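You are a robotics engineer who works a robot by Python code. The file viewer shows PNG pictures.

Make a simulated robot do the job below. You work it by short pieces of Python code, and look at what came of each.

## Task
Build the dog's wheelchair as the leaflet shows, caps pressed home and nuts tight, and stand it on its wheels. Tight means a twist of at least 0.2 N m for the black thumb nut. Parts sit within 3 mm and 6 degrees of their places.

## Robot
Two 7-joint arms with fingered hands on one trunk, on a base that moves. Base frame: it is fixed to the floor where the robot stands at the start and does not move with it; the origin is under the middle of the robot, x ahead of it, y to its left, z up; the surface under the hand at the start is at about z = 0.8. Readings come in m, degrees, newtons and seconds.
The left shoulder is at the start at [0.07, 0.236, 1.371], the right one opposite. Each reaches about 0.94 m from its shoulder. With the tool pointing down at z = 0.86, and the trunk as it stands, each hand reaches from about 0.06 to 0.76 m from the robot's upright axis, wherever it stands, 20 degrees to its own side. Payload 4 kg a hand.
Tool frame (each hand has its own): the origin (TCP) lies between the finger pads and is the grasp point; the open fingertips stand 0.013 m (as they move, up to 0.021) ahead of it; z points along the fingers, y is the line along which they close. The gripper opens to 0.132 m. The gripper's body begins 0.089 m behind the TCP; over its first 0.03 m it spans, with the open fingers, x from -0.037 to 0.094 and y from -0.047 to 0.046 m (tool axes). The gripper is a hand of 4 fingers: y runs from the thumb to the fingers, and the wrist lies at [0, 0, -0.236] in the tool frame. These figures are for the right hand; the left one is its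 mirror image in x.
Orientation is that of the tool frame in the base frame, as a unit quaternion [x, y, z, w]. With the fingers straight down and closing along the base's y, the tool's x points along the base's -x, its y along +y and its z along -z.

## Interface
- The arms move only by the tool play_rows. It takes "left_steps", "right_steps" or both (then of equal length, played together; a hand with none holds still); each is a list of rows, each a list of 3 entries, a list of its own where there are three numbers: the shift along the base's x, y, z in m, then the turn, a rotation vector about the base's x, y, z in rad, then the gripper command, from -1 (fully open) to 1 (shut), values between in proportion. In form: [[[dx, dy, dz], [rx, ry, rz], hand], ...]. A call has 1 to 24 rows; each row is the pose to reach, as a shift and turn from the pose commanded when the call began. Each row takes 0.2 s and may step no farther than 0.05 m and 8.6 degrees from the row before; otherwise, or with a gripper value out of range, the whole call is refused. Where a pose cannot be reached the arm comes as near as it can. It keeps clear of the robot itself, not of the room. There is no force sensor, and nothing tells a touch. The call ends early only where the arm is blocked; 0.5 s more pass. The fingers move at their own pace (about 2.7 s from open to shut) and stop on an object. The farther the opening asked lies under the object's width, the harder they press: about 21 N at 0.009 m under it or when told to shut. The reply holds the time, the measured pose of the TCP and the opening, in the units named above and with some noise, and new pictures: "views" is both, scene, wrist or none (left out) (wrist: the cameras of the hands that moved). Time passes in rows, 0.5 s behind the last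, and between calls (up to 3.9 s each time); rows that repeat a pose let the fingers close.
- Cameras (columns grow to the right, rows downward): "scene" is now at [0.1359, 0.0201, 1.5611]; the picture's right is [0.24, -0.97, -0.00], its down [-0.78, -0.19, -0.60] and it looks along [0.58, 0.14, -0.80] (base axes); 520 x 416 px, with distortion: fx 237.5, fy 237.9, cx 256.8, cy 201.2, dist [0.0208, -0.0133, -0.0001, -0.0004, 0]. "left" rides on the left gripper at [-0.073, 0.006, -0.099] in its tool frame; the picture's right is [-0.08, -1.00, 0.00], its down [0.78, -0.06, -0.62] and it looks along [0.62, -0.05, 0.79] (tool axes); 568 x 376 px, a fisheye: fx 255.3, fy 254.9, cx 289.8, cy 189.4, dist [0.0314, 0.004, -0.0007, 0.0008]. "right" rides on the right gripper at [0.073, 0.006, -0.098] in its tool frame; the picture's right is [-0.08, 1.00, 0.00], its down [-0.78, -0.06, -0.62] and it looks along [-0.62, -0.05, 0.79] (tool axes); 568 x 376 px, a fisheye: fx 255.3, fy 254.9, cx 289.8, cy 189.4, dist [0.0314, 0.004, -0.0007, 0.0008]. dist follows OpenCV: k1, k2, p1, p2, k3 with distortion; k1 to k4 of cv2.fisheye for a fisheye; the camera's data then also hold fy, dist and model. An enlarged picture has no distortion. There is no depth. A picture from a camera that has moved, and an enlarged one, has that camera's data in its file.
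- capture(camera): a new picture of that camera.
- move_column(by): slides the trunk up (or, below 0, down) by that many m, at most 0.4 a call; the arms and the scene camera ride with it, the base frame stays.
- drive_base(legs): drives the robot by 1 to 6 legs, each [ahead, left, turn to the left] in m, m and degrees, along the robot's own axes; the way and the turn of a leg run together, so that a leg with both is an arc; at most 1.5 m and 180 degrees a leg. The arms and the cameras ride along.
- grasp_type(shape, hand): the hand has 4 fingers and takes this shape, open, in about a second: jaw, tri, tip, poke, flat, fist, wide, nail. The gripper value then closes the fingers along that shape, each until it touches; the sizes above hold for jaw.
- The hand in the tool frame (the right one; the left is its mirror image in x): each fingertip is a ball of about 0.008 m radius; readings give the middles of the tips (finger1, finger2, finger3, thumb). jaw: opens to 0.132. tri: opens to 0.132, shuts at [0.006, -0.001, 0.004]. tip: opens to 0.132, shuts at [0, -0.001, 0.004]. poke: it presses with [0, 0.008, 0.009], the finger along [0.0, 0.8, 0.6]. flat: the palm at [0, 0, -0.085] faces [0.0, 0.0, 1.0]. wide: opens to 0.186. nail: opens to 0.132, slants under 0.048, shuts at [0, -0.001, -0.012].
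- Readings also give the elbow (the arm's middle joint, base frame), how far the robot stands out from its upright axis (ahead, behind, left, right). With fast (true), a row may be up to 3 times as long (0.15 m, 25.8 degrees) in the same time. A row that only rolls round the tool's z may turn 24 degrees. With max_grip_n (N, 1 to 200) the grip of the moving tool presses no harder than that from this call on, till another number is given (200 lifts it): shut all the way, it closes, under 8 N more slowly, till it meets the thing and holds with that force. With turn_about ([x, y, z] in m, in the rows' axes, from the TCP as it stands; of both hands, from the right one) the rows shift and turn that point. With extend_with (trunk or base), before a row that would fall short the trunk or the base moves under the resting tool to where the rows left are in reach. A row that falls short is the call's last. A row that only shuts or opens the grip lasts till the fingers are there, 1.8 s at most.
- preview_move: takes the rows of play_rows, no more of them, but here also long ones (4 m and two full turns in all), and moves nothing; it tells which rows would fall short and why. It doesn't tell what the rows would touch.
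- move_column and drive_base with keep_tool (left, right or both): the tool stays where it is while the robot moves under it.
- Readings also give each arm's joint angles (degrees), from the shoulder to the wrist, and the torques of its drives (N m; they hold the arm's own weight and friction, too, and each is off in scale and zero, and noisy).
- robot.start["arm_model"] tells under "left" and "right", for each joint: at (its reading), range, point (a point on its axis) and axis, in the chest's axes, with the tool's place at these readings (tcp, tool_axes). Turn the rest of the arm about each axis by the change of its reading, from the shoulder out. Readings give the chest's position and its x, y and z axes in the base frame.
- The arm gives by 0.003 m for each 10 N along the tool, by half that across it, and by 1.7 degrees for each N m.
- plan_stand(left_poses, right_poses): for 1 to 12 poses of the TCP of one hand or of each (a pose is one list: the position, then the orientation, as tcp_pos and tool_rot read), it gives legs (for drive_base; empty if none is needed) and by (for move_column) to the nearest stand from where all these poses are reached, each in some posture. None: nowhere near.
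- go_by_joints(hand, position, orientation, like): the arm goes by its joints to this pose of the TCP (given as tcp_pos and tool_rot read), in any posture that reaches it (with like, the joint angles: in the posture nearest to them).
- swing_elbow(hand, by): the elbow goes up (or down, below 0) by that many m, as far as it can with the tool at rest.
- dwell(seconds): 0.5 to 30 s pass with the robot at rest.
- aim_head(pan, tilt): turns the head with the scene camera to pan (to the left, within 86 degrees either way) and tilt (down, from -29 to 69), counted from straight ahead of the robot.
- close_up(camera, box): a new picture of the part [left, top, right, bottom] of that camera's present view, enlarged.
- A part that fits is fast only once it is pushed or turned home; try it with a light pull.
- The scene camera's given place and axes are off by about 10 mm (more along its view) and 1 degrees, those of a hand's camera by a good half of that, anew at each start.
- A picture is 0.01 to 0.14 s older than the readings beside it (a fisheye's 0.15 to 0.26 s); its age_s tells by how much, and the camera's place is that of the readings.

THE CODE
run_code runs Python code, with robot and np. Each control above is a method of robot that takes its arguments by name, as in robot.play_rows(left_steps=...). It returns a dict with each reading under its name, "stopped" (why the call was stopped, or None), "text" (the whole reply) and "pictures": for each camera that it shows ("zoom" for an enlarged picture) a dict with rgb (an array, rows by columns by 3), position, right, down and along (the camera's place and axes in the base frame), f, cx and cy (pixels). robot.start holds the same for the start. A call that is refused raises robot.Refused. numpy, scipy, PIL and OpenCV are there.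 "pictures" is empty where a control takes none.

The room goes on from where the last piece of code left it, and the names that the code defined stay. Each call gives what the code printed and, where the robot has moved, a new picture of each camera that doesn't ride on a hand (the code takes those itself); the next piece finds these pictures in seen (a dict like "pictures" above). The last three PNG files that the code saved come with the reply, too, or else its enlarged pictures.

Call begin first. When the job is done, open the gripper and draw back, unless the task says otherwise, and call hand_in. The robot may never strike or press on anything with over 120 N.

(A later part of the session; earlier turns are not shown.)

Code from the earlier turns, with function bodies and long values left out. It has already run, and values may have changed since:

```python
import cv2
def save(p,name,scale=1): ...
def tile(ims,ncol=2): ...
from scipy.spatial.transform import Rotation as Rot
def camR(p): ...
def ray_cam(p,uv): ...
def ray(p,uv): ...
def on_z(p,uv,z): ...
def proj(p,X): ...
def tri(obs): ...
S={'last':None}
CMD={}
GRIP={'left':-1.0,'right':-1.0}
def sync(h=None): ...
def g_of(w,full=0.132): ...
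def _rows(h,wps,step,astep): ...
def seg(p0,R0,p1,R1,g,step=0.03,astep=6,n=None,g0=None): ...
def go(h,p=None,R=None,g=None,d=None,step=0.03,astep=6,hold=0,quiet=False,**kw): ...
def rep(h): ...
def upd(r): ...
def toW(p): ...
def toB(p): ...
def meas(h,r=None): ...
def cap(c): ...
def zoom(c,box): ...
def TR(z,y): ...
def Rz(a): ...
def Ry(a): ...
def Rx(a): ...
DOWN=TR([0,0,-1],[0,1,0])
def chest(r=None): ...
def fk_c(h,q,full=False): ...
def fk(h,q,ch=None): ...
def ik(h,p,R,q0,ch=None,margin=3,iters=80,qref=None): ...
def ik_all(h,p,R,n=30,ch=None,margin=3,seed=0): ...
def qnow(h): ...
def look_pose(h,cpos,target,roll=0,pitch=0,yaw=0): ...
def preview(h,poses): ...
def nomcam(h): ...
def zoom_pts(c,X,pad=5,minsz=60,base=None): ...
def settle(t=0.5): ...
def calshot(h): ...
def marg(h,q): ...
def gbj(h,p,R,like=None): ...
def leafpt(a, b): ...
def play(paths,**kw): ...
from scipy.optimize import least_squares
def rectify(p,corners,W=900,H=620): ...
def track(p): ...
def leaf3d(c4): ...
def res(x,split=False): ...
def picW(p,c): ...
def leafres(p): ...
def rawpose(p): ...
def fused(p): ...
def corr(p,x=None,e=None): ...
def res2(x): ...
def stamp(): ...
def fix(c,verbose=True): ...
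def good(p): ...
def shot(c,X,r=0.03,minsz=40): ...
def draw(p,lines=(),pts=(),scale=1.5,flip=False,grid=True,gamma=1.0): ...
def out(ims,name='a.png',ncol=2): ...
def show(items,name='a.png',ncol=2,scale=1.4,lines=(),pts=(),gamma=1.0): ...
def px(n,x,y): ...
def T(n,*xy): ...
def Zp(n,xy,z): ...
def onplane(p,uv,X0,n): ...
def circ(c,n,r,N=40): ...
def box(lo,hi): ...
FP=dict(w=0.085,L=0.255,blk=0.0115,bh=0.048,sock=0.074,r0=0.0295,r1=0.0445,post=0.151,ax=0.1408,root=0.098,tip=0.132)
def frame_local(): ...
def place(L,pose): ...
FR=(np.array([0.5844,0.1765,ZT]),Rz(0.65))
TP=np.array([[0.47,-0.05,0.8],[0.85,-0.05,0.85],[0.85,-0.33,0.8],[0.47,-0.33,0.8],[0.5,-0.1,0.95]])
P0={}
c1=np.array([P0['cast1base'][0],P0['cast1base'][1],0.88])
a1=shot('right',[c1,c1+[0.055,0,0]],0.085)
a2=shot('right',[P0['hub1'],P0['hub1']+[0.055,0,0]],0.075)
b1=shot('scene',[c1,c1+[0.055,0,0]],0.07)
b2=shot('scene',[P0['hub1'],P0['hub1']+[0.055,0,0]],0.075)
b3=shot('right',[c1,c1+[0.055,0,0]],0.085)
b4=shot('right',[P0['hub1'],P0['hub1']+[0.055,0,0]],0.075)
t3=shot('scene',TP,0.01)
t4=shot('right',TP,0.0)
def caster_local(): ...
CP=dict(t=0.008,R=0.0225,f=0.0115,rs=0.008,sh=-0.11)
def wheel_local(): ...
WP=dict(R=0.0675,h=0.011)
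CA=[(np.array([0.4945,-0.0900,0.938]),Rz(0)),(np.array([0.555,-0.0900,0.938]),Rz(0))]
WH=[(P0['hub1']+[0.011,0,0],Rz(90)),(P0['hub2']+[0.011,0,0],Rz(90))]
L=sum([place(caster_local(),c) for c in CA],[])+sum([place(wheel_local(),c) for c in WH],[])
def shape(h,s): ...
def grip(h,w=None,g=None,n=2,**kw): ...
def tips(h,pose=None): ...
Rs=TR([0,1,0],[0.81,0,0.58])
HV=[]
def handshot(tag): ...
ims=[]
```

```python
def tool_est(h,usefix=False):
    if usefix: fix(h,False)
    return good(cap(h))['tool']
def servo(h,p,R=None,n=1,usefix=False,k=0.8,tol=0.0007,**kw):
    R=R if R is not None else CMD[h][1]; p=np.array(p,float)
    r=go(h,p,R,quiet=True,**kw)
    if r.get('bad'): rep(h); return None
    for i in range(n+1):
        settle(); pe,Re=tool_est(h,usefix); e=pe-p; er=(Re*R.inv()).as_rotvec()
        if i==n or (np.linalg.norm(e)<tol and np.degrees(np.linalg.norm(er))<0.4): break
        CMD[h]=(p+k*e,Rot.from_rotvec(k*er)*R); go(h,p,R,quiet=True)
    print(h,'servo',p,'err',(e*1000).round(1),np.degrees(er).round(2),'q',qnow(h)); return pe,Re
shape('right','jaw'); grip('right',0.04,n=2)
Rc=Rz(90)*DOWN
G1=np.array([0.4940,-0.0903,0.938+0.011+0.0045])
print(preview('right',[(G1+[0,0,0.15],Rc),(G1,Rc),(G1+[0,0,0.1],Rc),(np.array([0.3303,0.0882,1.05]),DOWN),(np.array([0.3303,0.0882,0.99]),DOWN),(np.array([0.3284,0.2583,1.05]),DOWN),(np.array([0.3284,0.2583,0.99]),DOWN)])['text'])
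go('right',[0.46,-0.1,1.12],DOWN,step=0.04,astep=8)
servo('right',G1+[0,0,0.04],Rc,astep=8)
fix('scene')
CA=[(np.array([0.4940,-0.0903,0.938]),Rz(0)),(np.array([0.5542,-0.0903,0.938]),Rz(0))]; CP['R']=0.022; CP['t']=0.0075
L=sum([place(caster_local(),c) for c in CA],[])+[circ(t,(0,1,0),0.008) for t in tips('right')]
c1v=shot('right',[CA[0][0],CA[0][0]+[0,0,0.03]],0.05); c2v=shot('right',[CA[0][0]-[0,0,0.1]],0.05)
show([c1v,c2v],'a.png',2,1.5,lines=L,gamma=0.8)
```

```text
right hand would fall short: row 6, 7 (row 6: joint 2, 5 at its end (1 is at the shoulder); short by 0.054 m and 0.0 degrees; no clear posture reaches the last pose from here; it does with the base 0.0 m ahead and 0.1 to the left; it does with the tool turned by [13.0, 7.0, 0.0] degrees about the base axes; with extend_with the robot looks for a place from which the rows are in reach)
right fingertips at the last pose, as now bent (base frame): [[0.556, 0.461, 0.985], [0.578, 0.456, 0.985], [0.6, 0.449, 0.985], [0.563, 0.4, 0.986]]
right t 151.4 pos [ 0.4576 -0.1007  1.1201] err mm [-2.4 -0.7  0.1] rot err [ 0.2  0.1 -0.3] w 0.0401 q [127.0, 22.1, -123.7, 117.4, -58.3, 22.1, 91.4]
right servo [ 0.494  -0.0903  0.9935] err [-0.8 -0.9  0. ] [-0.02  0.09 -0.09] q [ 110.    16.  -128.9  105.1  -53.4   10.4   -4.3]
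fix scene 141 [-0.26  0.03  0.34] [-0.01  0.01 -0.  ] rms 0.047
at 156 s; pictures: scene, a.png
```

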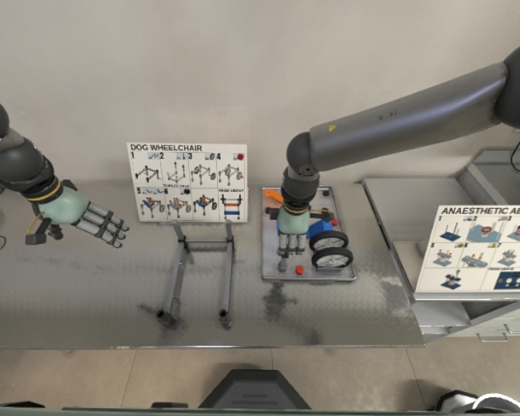

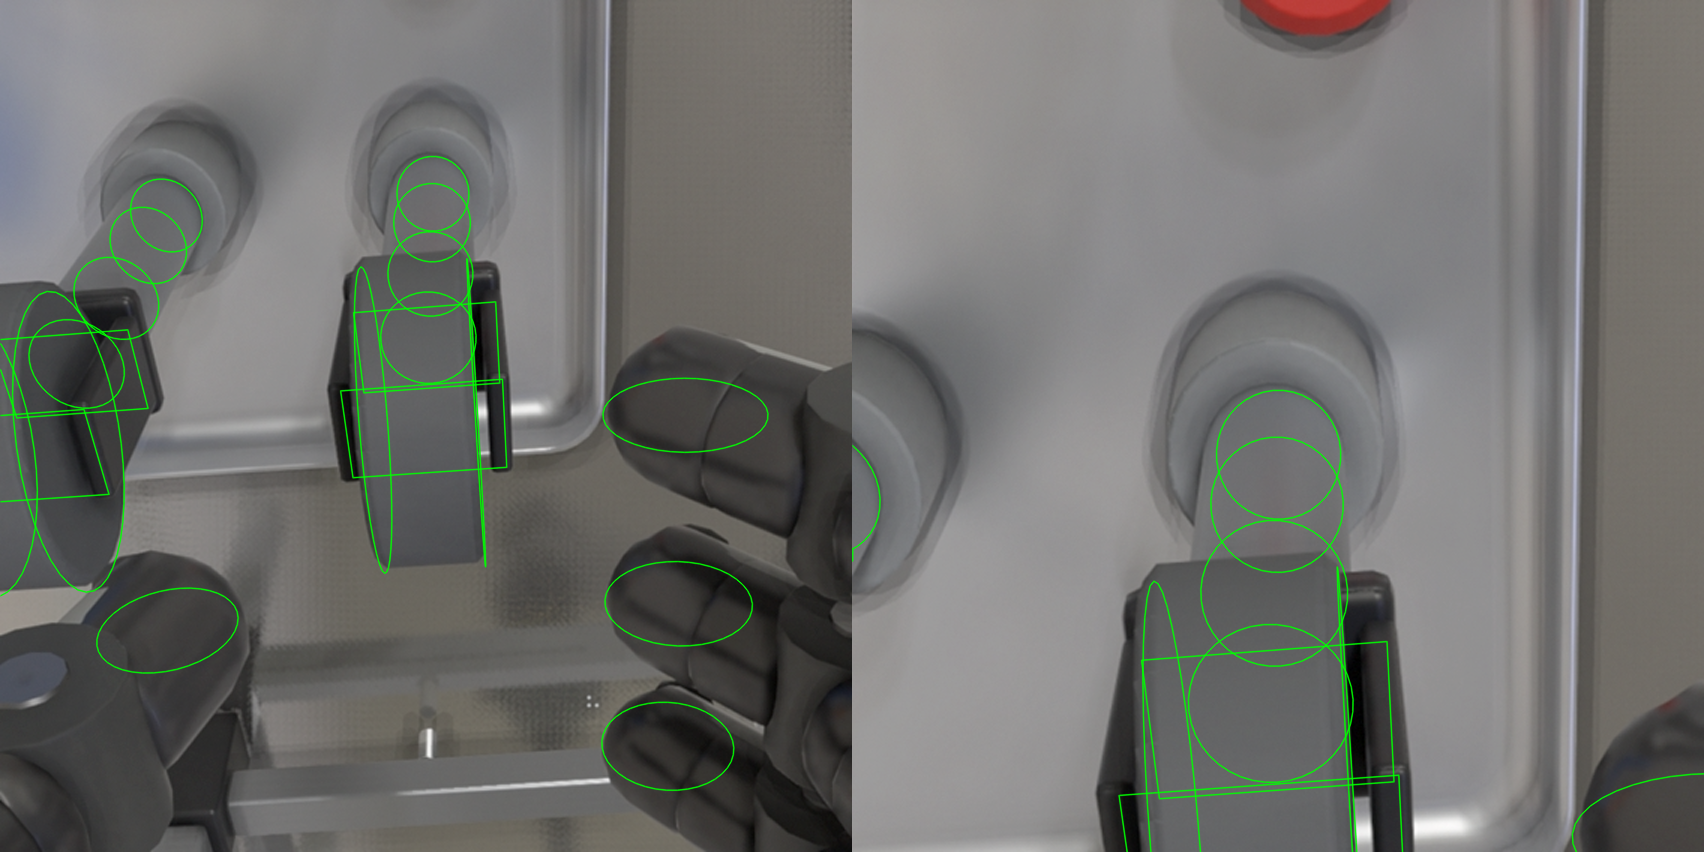

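```python
G1=np.array([0.4945,-0.0900,0.955])
servo('right',G1,Rc,step=0.015,n=0)
r=grip('right',0.004,n=3); rep('right'); print(r['right_fingertips'])
settle()
L=sum([place(caster_local(),c) for c in CA[:1]],[])
c1v=shot('right',[CA[0][0],CA[0][0]+[0,0,0.01]],0.045); c2v=shot('scene',[CA[0][0]],0.08)
show([c1v,c2v],'a.png',2,1.5,lines=L,gamma=0.8)
```

```text
right servo [ 0.4945 -0.09    0.955 ] err [-0.2 -1.8 -0. ] [ 0.01  0.12 -0.13] q [ 103.7   16.2 -127.9  101.9  -54.3    6.3   -6.9]
right t 160.3 pos [ 0.4936 -0.0911  0.9545] err mm [-0.9 -1.1 -0.5] rot err [-0.   0.3  0.1] w 0.011 q [103.7, 16.2, -127.9, 101.7, -54.3, 6.7, -7.1]
[[0.0233, 0.0102, 0.0048], [-0.0005, 0.0141, 0.0048], [-0.0234, 0.0128, 0.0049], [-0.0001, -0.0143, 0.0031]]
at 161 s; pictures: scene, a.png
```

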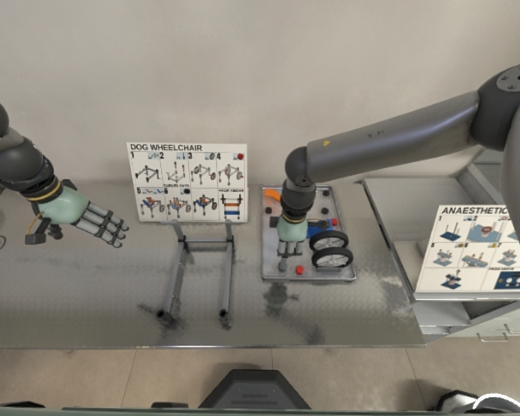

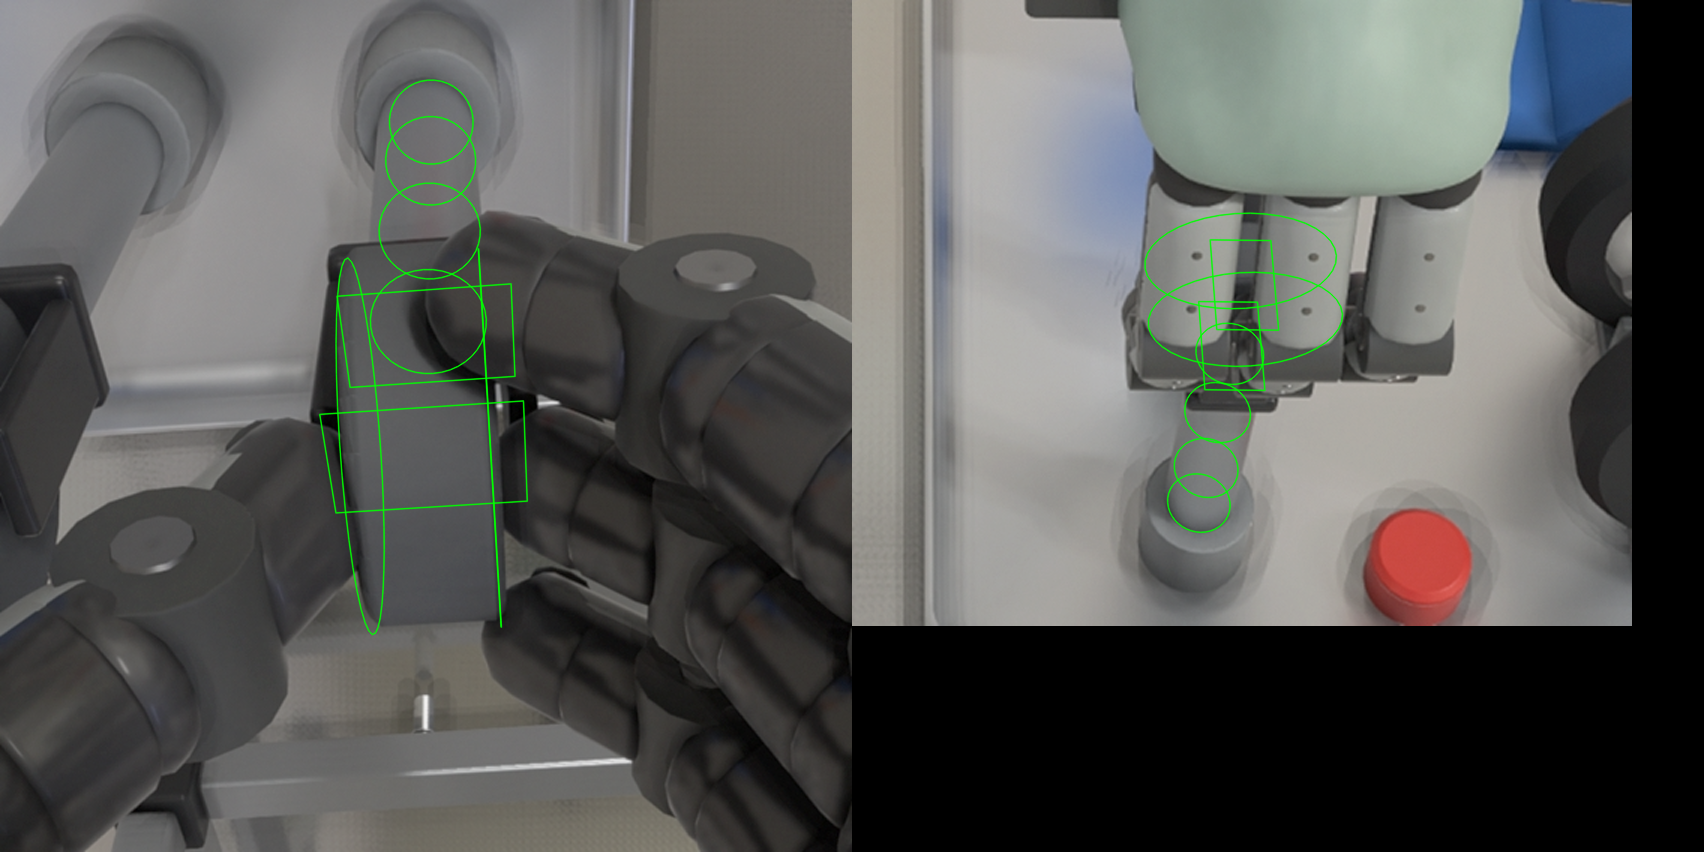

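```python
go('right',d=[0,0,0.035],step=0.007); go('right',d=[0,0,0.07],step=0.02)
SK={'R':FR[0]+FR[1].apply([-0.254,-0.085,0.074]),'L':FR[0]+FR[1].apply([-0.254,0.085,0.074])}; print(SK)
Rp=Rz(0.65)*DOWN
servo('right',[SK['R'][0],SK['R'][1],1.04],Rp,step=0.025,astep=7,n=1)
p,R=look_pose('left',(0.36,0.40,1.02),(0.33,0.088,0.90),roll=0); print(p,R.apply([0,0,1]),R.apply([0,1,0]))
fix('scene')
k1=shot('right',[SK['R'],SK['R']+[0,0,0.04]],0.03); k2=shot('scene',[SK['R'],SK['R']+[0,0,0.06]],0.05); k3=shot('left',[SK['R'],SK['R']+[0,0,0.06]],0.05)
k4=shot('right',[SK['R']+[0,0,0.15]],0.05)
print(S['last']['right_fingertips'])
show([k1,k2,k3,k4],'a.png',2,1.4,gamma=0.8)
```

```text
right t 162.3 pos [ 0.4934 -0.0918  0.9887] err mm [-1.1 -1.8 -1.3] rot err [ 0.1  0.1 -0. ] w 0.0109 q [107.3, 17.6, -125.7, 104.3, -56.8, 8.8, -6.0]
right t 163.5 pos [ 0.4939 -0.0907  1.061 ] err mm [-0.6 -0.7  1. ] rot err [ 0.  0. -0.] w 0.0109 q [115.2, 19.5, -122.1, 107.6, -61.0, 15.7, -4.7]
{'R': array([0.3314, 0.0886, 0.871 ]), 'L': array([0.3295, 0.2586, 0.871 ])}
right servo [0.3314 0.0886 1.04  ] err [-0.3 -0.6 -0.2] [-0.07 -0.13 -0.11] q [ 104.8   -6.2 -104.6  112.6  -69.7    7.2  117.5]
[0.3465 0.2863 0.9742] [-0.5116 -0.5416 -0.6671] [-0.7299 -0.1356  0.6699]
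fix scene 58 [-0.46 -0.09  0.09] [ 0.01 -0.    0.  ] rms 0.083
[[0.0233, 0.0102, 0.0048], [0.0005, 0.0142, 0.0056], [-0.0237, 0.0119, 0.0037], [-0.0001, -0.0143, 0.0031]]
at 168 s; pictures: scene, a.png
```

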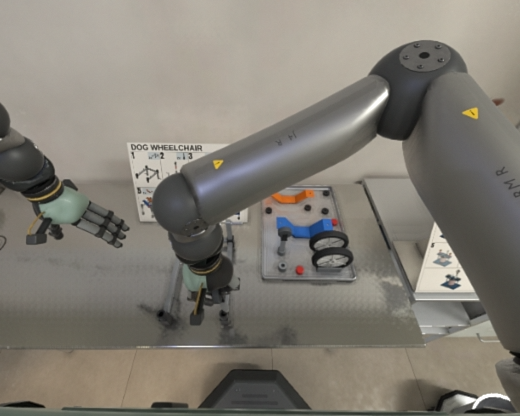

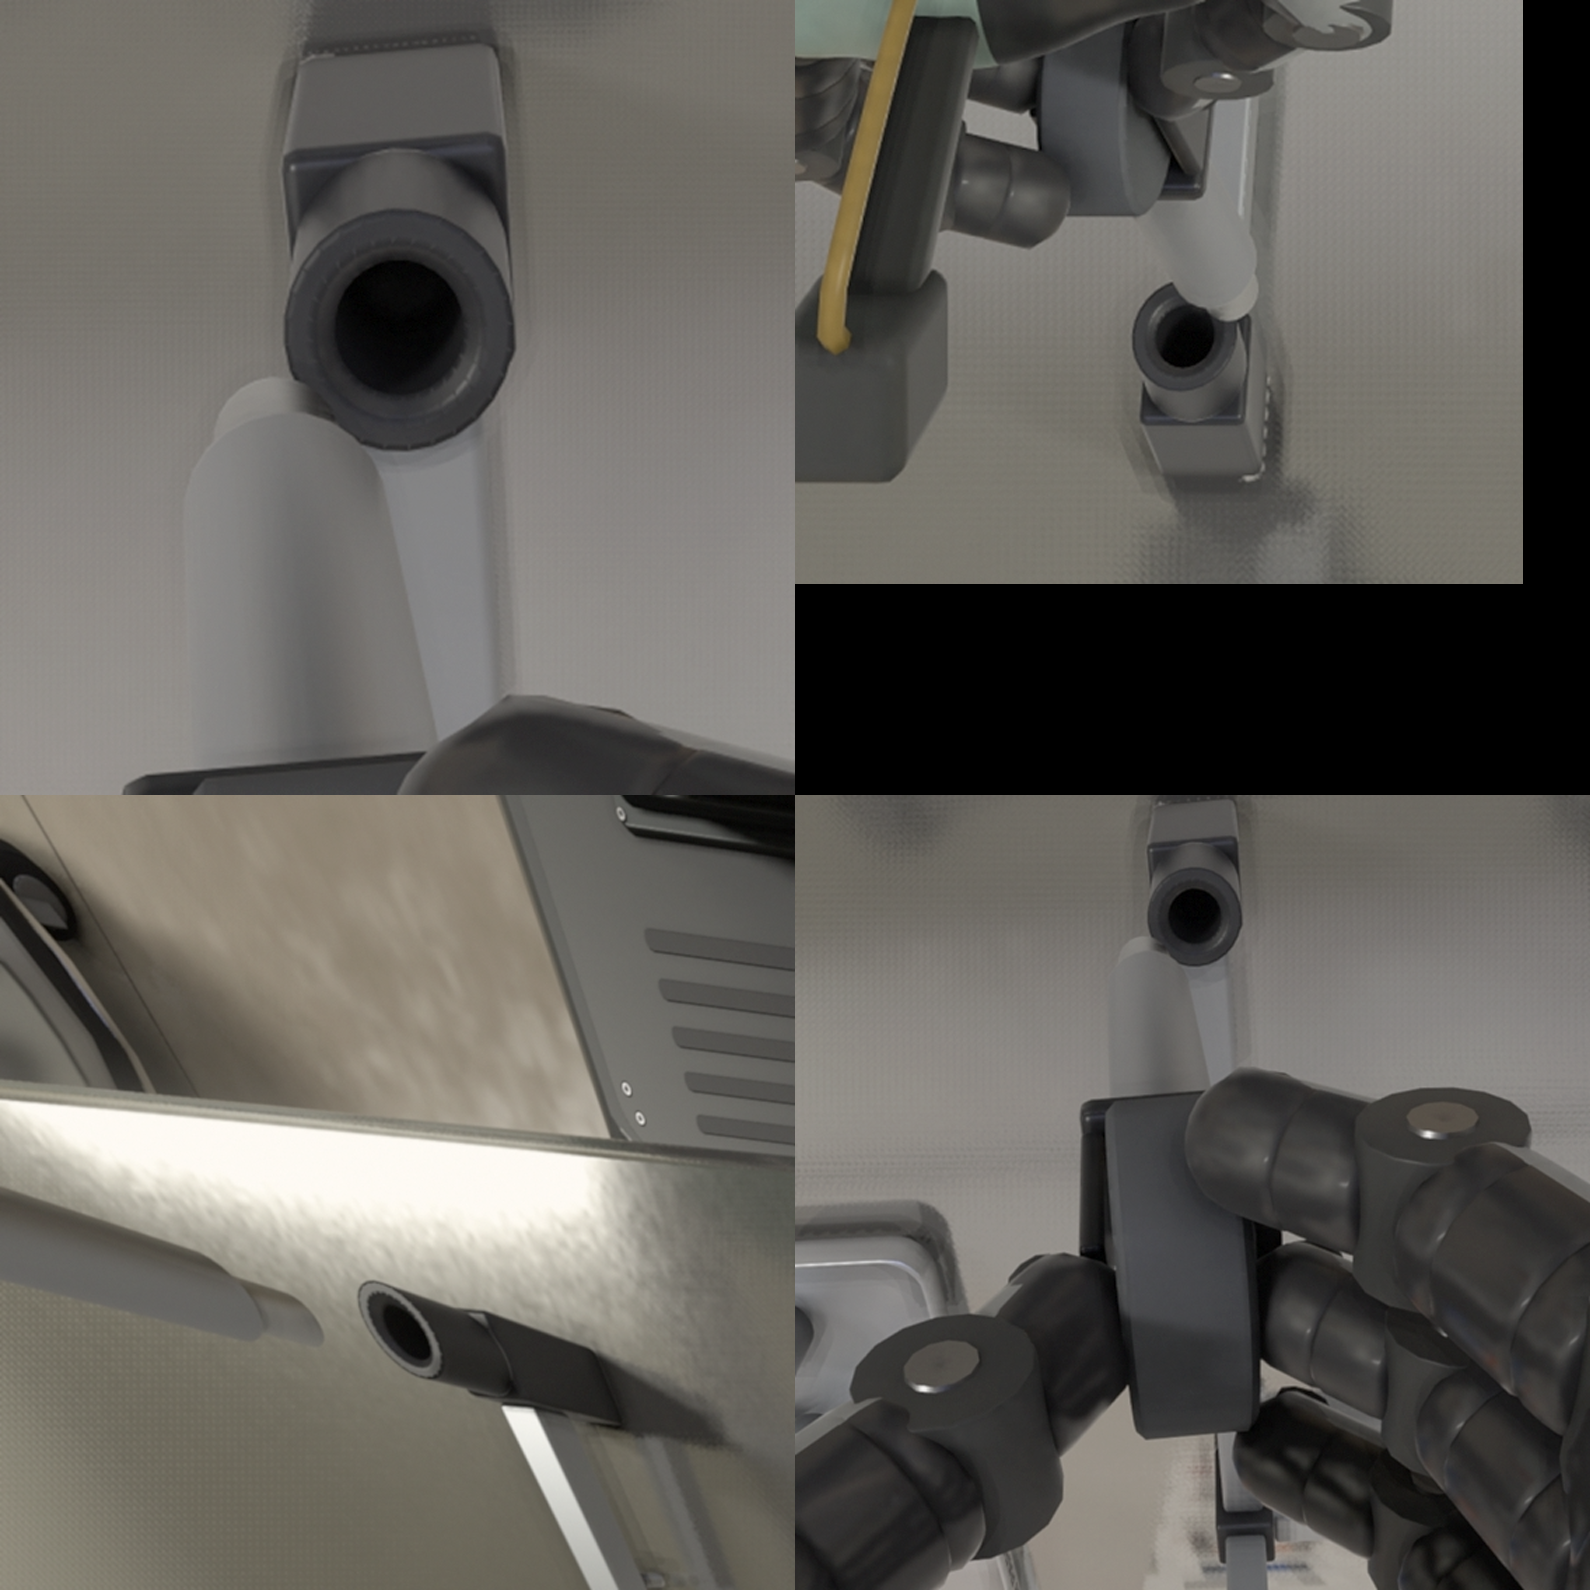

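```python
def rayof(n,xy):
    p,uv=px(n,*xy); return p['position'],ray(p,[uv])[0]
def d_line(o,d,c,a):
    n=np.cross(d,a); return abs((c-o)@n)/np.linalg.norm(n)
def d_circ(o,d,c,a,r):
    P=circ(c,a,r,360)-o; D=np.linalg.norm(P-np.outer(P@d,d),axis=1); k=D.argmin()
    hit=o+d*((c-o)@a)/(d@a); return D[k]*np.sign(np.linalg.norm(hit-c)-r)
def fit_caster(n,stem,peg,tip,sh,x0,free=True):
    O={k:[rayof(n,xy) for xy in v] for k,v in dict(stem=stem,peg=peg,tip=tip,sh=sh).items()}
    def f(x):
        c=x[:3]; a=np.r_[x[3:5],1]; a/=np.linalg.norm(a); rs,rp,lp=x[5:8]
        return np.r_[[d_line(o,d,c,a)-rs for o,d in O['stem']],[d_line(o,d,c,a)-rp for o,d in O['peg']],[d_circ(o,d,c,a,rp) for o,d in O['tip']],[d_circ(o,d,c+a*lp,a,rs) for o,d in O['sh']],(x[5:8]-np.array([0.009,0.006,0.02]))*(0.02 if free else 5)]*1000
    s=least_squares(f,x0,x_scale=1e-3,diff_step=None,loss='soft_l1',f_scale=0.5); a=np.r_[s.x[3:5],1]; a/=np.linalg.norm(a)
    print('tip',s.x[:3],'axis',a,'dims',s.x[5:],'res',s.fun.round(1)); return s.x[:3],a
tipc,ax=fit_caster('a',[(186,520),(193,750),(383,490),(438,735),(1140,220),(1175,283),(1253,245),(0,1188),(205,1258),(0,1280),(240,1338)],[(240,1275),(300,1298),(270,1322),(315,1345)],[(270,377),(225,405),(1232,320),(1256,295),(322,1335)],[(280,413),(200,462),(1215,308),(1255,265),(263,1325)],np.array([0.33,0.076,0.892,0,0.08,0.009,0.006,0.02]))
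print('socket',T('a',(400,330),(1184,335),(401,1329)), k1['tool'][0])
L=[circ(tipc,ax,0.006),circ(tipc+ax*0.02,ax,0.009),circ(tipc+ax*0.07,ax,0.009)]+place(frame_local(),FR)
show([k1,k2,k3,k4],'b.png',2,1.0,gamma=0.8,lines=L)
```

```text
tip [0.3328 0.0763 0.8926] axis [0.0097 0.0895 0.9959] dims [0.0086 0.0055 0.0198] res [-0.2  0.1  0.5  0.5 -0.7 -0.2  0.2  0.2 -0.8 -0.  -0.   0.9 -0.2 -2.7  0.2  0.2 -0.2 -0.   0.2 -0.1  0.1 -0.2  0.1  0.2 -0.  -0.  -0.  -0. ]
socket (array([0.3297, 0.0883, 0.8717]), array([0.3, 0.4, 0.2])) [0.3311 0.088  1.0398]
at 168 s; pictures: b.png
```

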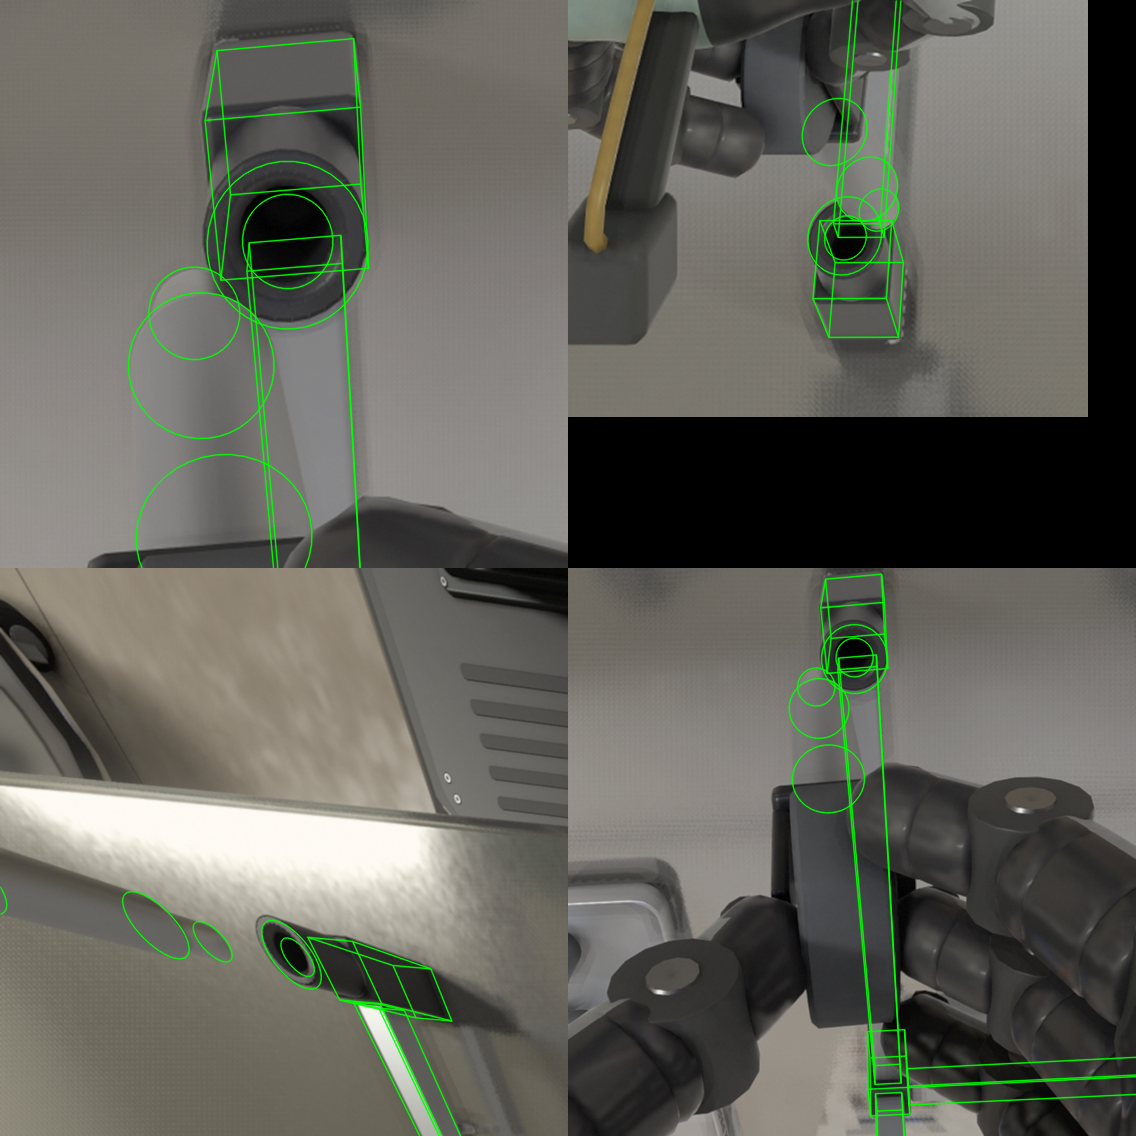

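```python
def rot_between(a,b):
    a=np.array(a,float)/np.linalg.norm(a); b=np.array(b,float)/np.linalg.norm(b); v=np.cross(a,b); s=np.linalg.norm(v)
    return Rot.from_rotvec(v/max(s,1e-12)*np.arctan2(s,a@b))
def relmove(h,X0,X1,dR=None,**kw):
    dR=dR or Rot.identity(); p,R=CMD[h]
    return go(h,np.array(X1)+dR.apply(p-np.array(X0)),dR*R,**kw)
sk=np.array([0.3297,0.0883,0.8715]); tgt=sk+[0,0,0.005]
relmove('right',tipc,tgt,rot_between(ax,[0,0,1]),step=0.008,astep=2); settle(); fix('scene')
def three(X,r=0.03,cs=('right','scene','left')): return [shot(c,X,r) for c in cs]
K=three([sk,sk+[0,0,0.04]],0.025)
def caster_wire(t,a=(0,0,1)):
    a=np.array(a,float); return [circ(t,a,0.0058),circ(t+a*0.02,a,0.0088),circ(t+a*0.06,a,0.0088)]
show(K,'a.png',3,1.1,gamma=0.8,lines=caster_wire(tgt)+[(circ(sk,(0,0,1),0.0113),(255,255,0))])
```

```text
right t 169.2 pos [0.3276 0.0871 1.0234] err mm [ 0.8 -0.3 -1. ] rot err [-0.2  0.2 -0.1] w 0.0099 q [101.9, -2.4, -105.9, 116.6, -65.8, 0.6, 117.3]
fix scene 91 [-0.52  0.12  0.23] [ 0.01  0.01 -0.  ] rms 0.038
at 170 s; pictures: scene, a.png
```

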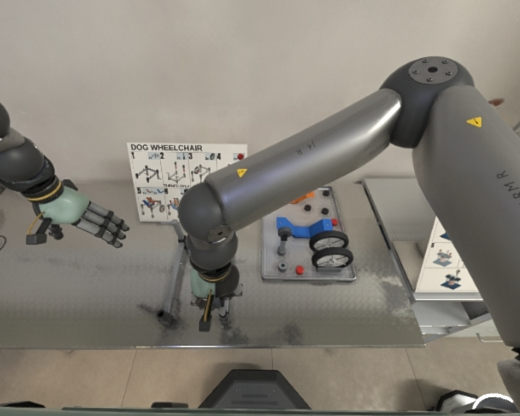

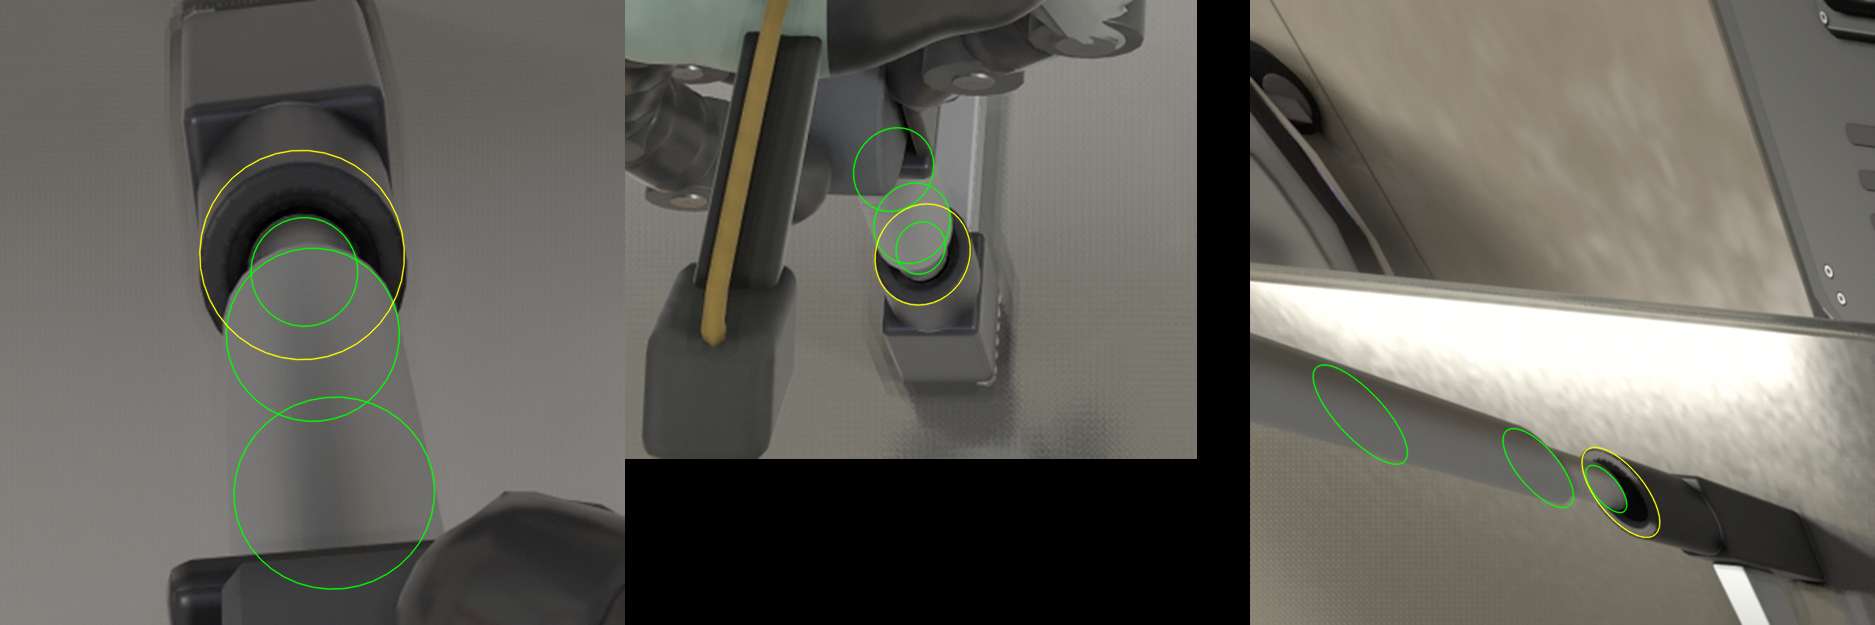

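```python
def tq(h): return np.array(S['last'][h+'_joint torques'])
def force(h,tau0):
    p,R,P,A=fk_c(h,qnow(h),True); J=np.vstack([np.cross(A,p-P).T,A.T])
    d=tq(h)-tau0
    w=np.linalg.lstsq(J[:3].T,d,rcond=None)[0]; return w  # force the hand exerts (chest axes)
go('right',d=[0.001,0,0],quiet=True); go('right',d=[0,0,-0.003],quiet=True); tau0=tq('right')
for dz in (0.008,0.008,0.006):
    go('right',d=[0,0,-dz],step=0.004); print('   F',force('right',tau0).round(1),S['last']['right_fingertips'])
settle(); K=three([sk,sk+[0,0,0.04]],0.025)
show(K,'a.png',3,1.1,gamma=0.8,lines=caster_wire(sk-[0,0,0.02])[1:]+[(circ(sk,(0,0,1),0.0113),(255,255,0))])
```

```text
right t 171.6 pos [0.3286 0.0873 1.0123] err mm [ 0.8 -0.  -1.1] rot err [-0.2  0.2 -0.1] w 0.0099 q [101.5, -2.9, -107.6, 115.8, -64.4, -0.2, 116.7]
   F [-0.1 -1.5  1.8] [[0.0233, 0.0102, 0.0048], [0.0005, 0.0142, 0.0056], [-0.0237, 0.0119, 0.0037], [-0.0001, -0.0143, 0.0031]]
right t 172.3 pos [0.3282 0.0864 1.0032] err mm [ 0.4 -1.  -2.2] rot err [-0.2  0.2 -0.1] w 0.01 q [100.6, -3.1, -108.5, 115.5, -64.0, -1.2, 116.4]
   F [-0.4 -0.7  1.7] [[0.0233, 0.0102, 0.0048], [0.0005, 0.0142, 0.0056], [-0.0237, 0.0119, 0.0037], [-0.0001, -0.0143, 0.0031]]
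right t 173.0 pos [0.3287 0.0873 0.9998] err mm [0.8 0.  0.4] rot err [-0.1  0.2 -0.1] w 0.01 q [100.1, -3.2, -108.9, 115.0, -63.8, -1.7, 116.1]
   F [ 0.1 -1.5 -1.4] [[0.0233, 0.0102, 0.0048], [0.0005, 0.0142, 0.0056], [-0.0237, 0.0119, 0.0037], [-0.0001, -0.0143, 0.0031]]
at 174 s; pictures: scene, a.png
```

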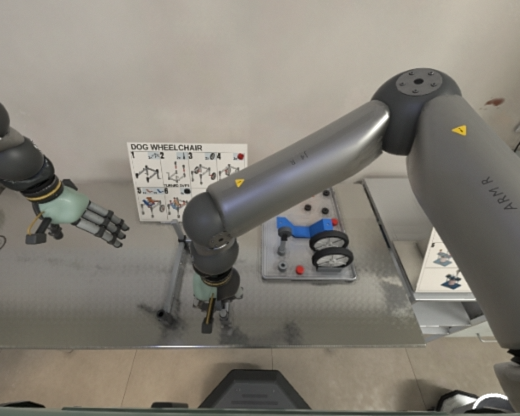

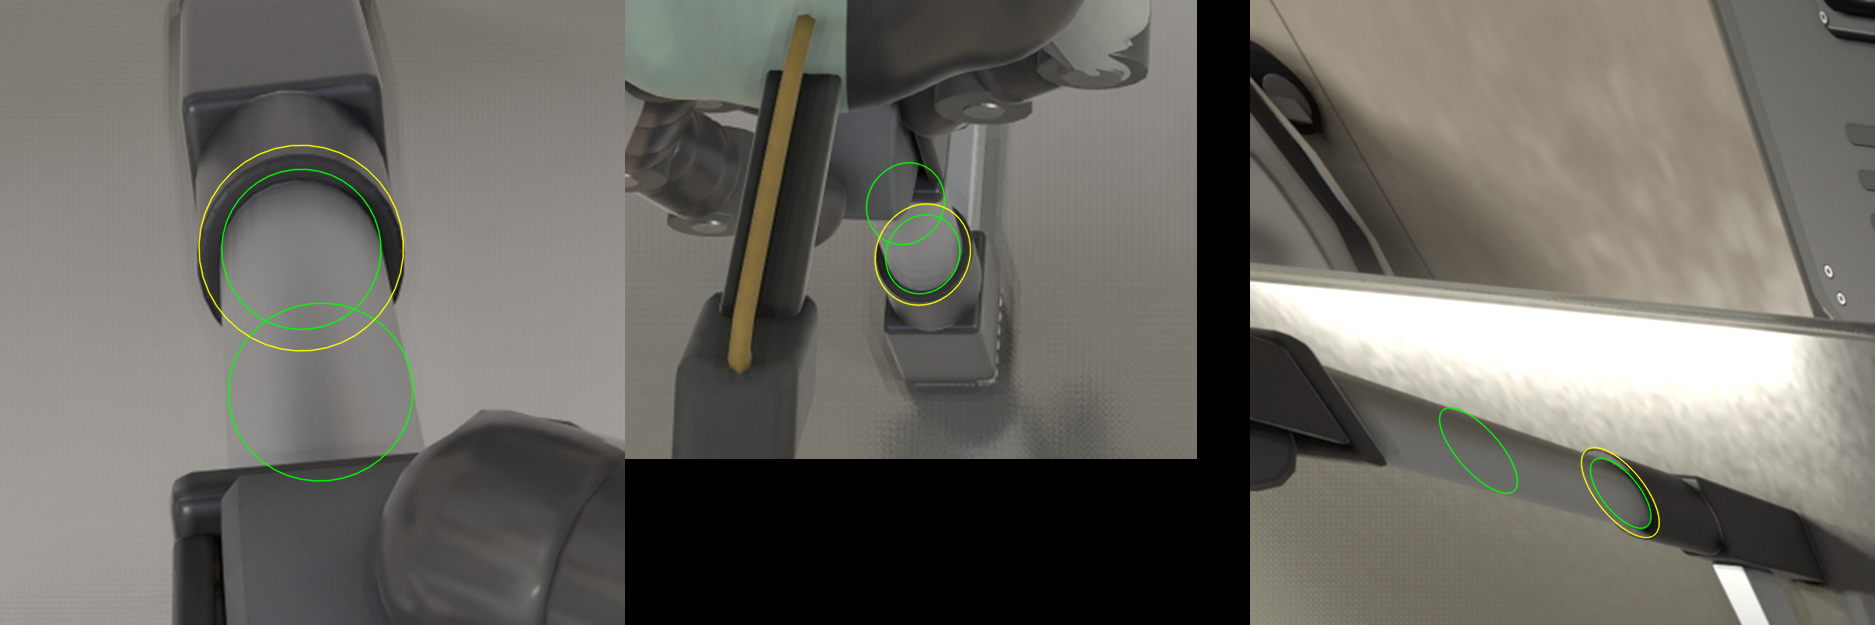

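```python
KK=[]
for k in range(4):
    go('right',d=[0,0,-0.002],step=0.002); print('   F',force('right',tau0).round(1),S['last']['right_fingertips'])
    KK.append(shot('left',[sk,sk+[0,0,0.0]],0.02,minsz=30))
    if force('right',tau0)[2]<-22: break
K=three([sk,sk+[0,0,0.1]],0.03)
show(KK,'a.png',4,0.8,gamma=0.7); show(K,'b.png',3,1.1,gamma=0.8)
```

```text
right t 173.9 pos [0.3286 0.0872 0.9996] err mm [ 0.8 -0.1  2.2] rot err [-0.1  0.1 -0.2] w 0.0105 q [100.0, -3.1, -109.0, 115.2, -63.7, -1.9, 116.1]
   F [-1.  -1.8 -9. ] [[0.0233, 0.0102, 0.0048], [0.0005, 0.0142, 0.0056], [-0.0237, 0.0119, 0.0037], [-0.0001, -0.0143, 0.0031]]
right t 174.4 pos [0.3287 0.0873 0.9994] err mm [0.8 0.  4. ] rot err [ 0.   0.2 -0.3] w 0.0105 q [99.9, -3.2, -109.0, 114.9, -63.7, -1.9, 115.9]
   F [ -0.1  -0.3 -13.6] [[0.0231, 0.0097, 0.0035], [0.0004, 0.0134, 0.0048], [-0.0237, 0.0119, 0.0037], [-0.0001, -0.0143, 0.0031]]
right t 174.8 pos [0.3288 0.0874 0.9992] err mm [0.9 0.  5.8] rot err [-0.1  0.2 -0.1] w 0.0113 q [99.9, -3.3, -109.0, 114.7, -63.7, -1.8, 115.8]
   F [  0.5   0.8 -17.1] [[0.0231, 0.0097, 0.0035], [0.0004, 0.0134, 0.0048], [-0.0237, 0.0119, 0.0037], [-0.0001, -0.0143, 0.0031]]
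right t 175.3 pos [0.3288 0.0874 0.999 ] err mm [0.9 0.  7.6] rot err [-0.2  0.1 -0.2] w 0.0115 q [99.8, -3.3, -109.0, 114.6, -63.8, -1.8, 115.8]
   F [  0.8   1.3 -21.7] [[0.0231, 0.0097, 0.0035], [0.0004, 0.0134, 0.0048], [-0.0237, 0.0119, 0.0037], [-0.0001, -0.0143, 0.0031]]
at 175 s; pictures: scene, a.png, b.png
```

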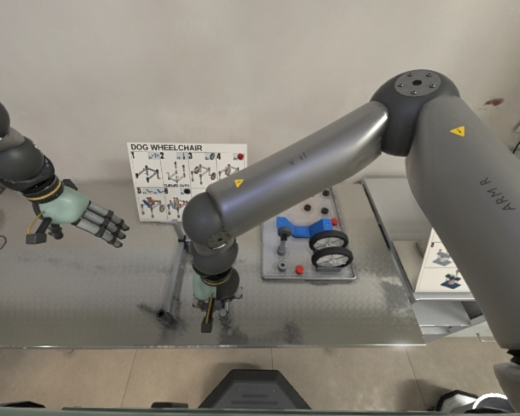

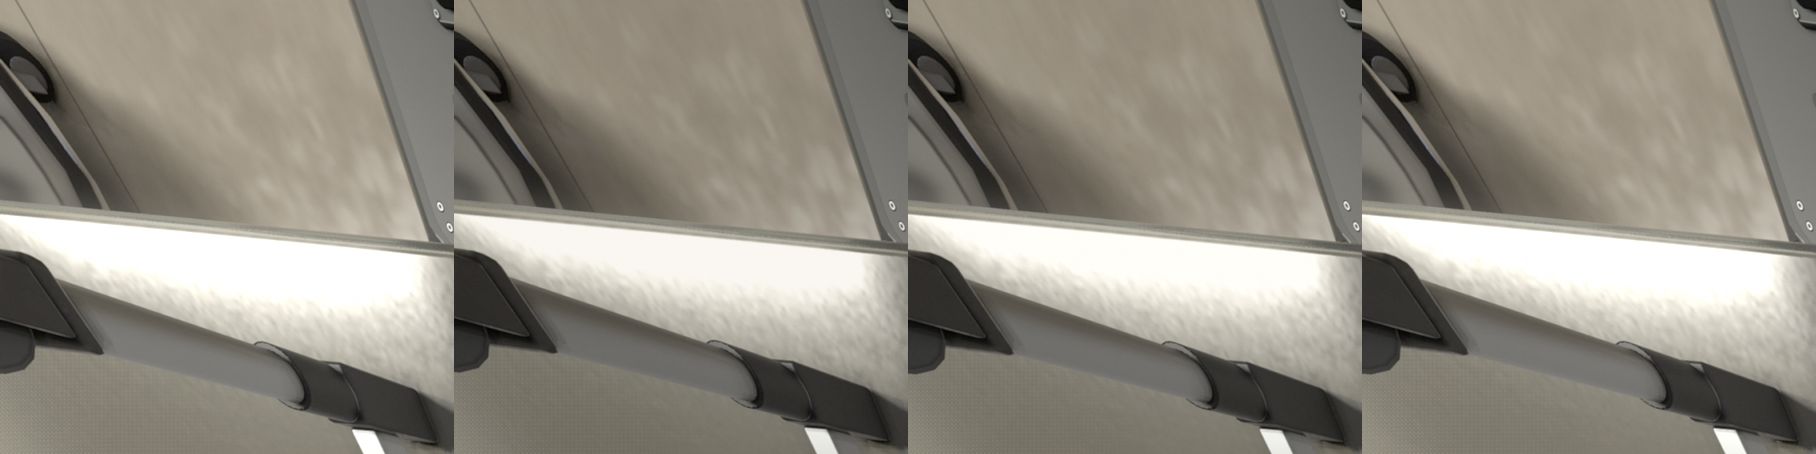

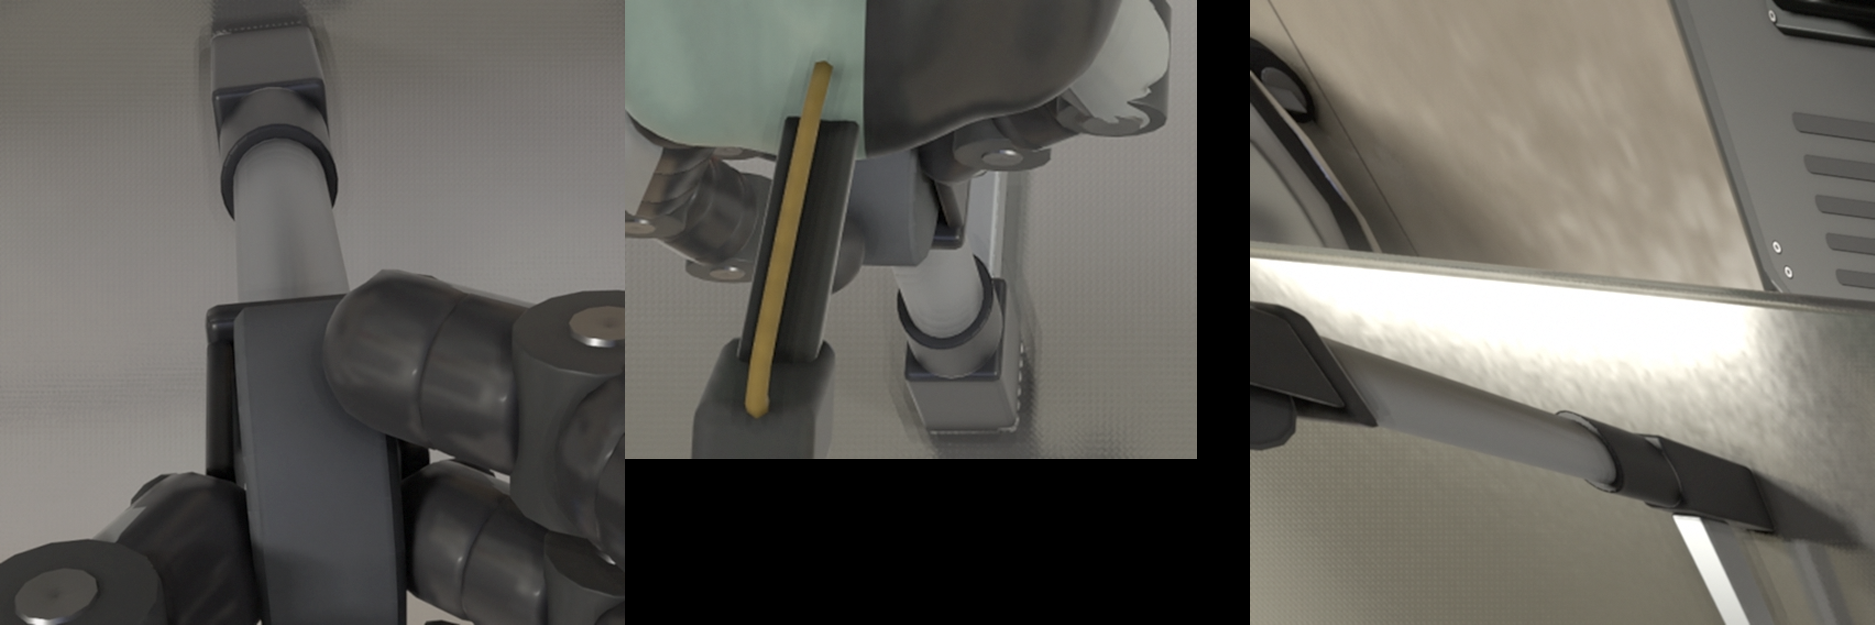

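```python
go('right',d=[0,0,0.009],step=0.003); settle(); print('   F',force('right',tau0).round(1))
A=shot('left',[sk],0.05); A2=shot('right',[sk],0.03)
go('right',d=[0,0,0.005],step=0.002); settle(); print('   F',force('right',tau0).round(1))
B=shot('left',[sk],0.05); B2=shot('right',[sk],0.03)
go('right',d=[0,0,-0.006],step=0.002)
show([A,B,A2,B2],'a.png',2,1.2,gamma=0.7,lines=place(frame_local(),FR))
```

```text
right t 176.2 pos [0.3286 0.0868 0.9994] err mm [ 0.8 -0.5 -1. ] rot err [-0.1  0.2 -0.1] w 0.0114 q [99.9, -3.1, -108.8, 115.2, -64.0, -1.9, 116.1]
   F [-1.3  0.4 -1.3]
right t 177.6 pos [0.3286 0.0871 1.004 ] err mm [ 0.7 -0.2 -1.4] rot err [-0.1  0.2 -0.1] w 0.0113 q [100.3, -3.0, -108.2, 115.3, -64.3, -1.3, 116.4]
   F [-0.4 -0.7  3.5]
right t 178.9 pos [0.3285 0.0861 0.9995] err mm [ 0.7 -1.3  0.1] rot err [-0.1  0.2 -0.1] w 0.0114 q [99.8, -3.2, -108.8, 115.1, -64.0, -2.0, 116.1]
at 179 s; pictures: scene, a.png
```

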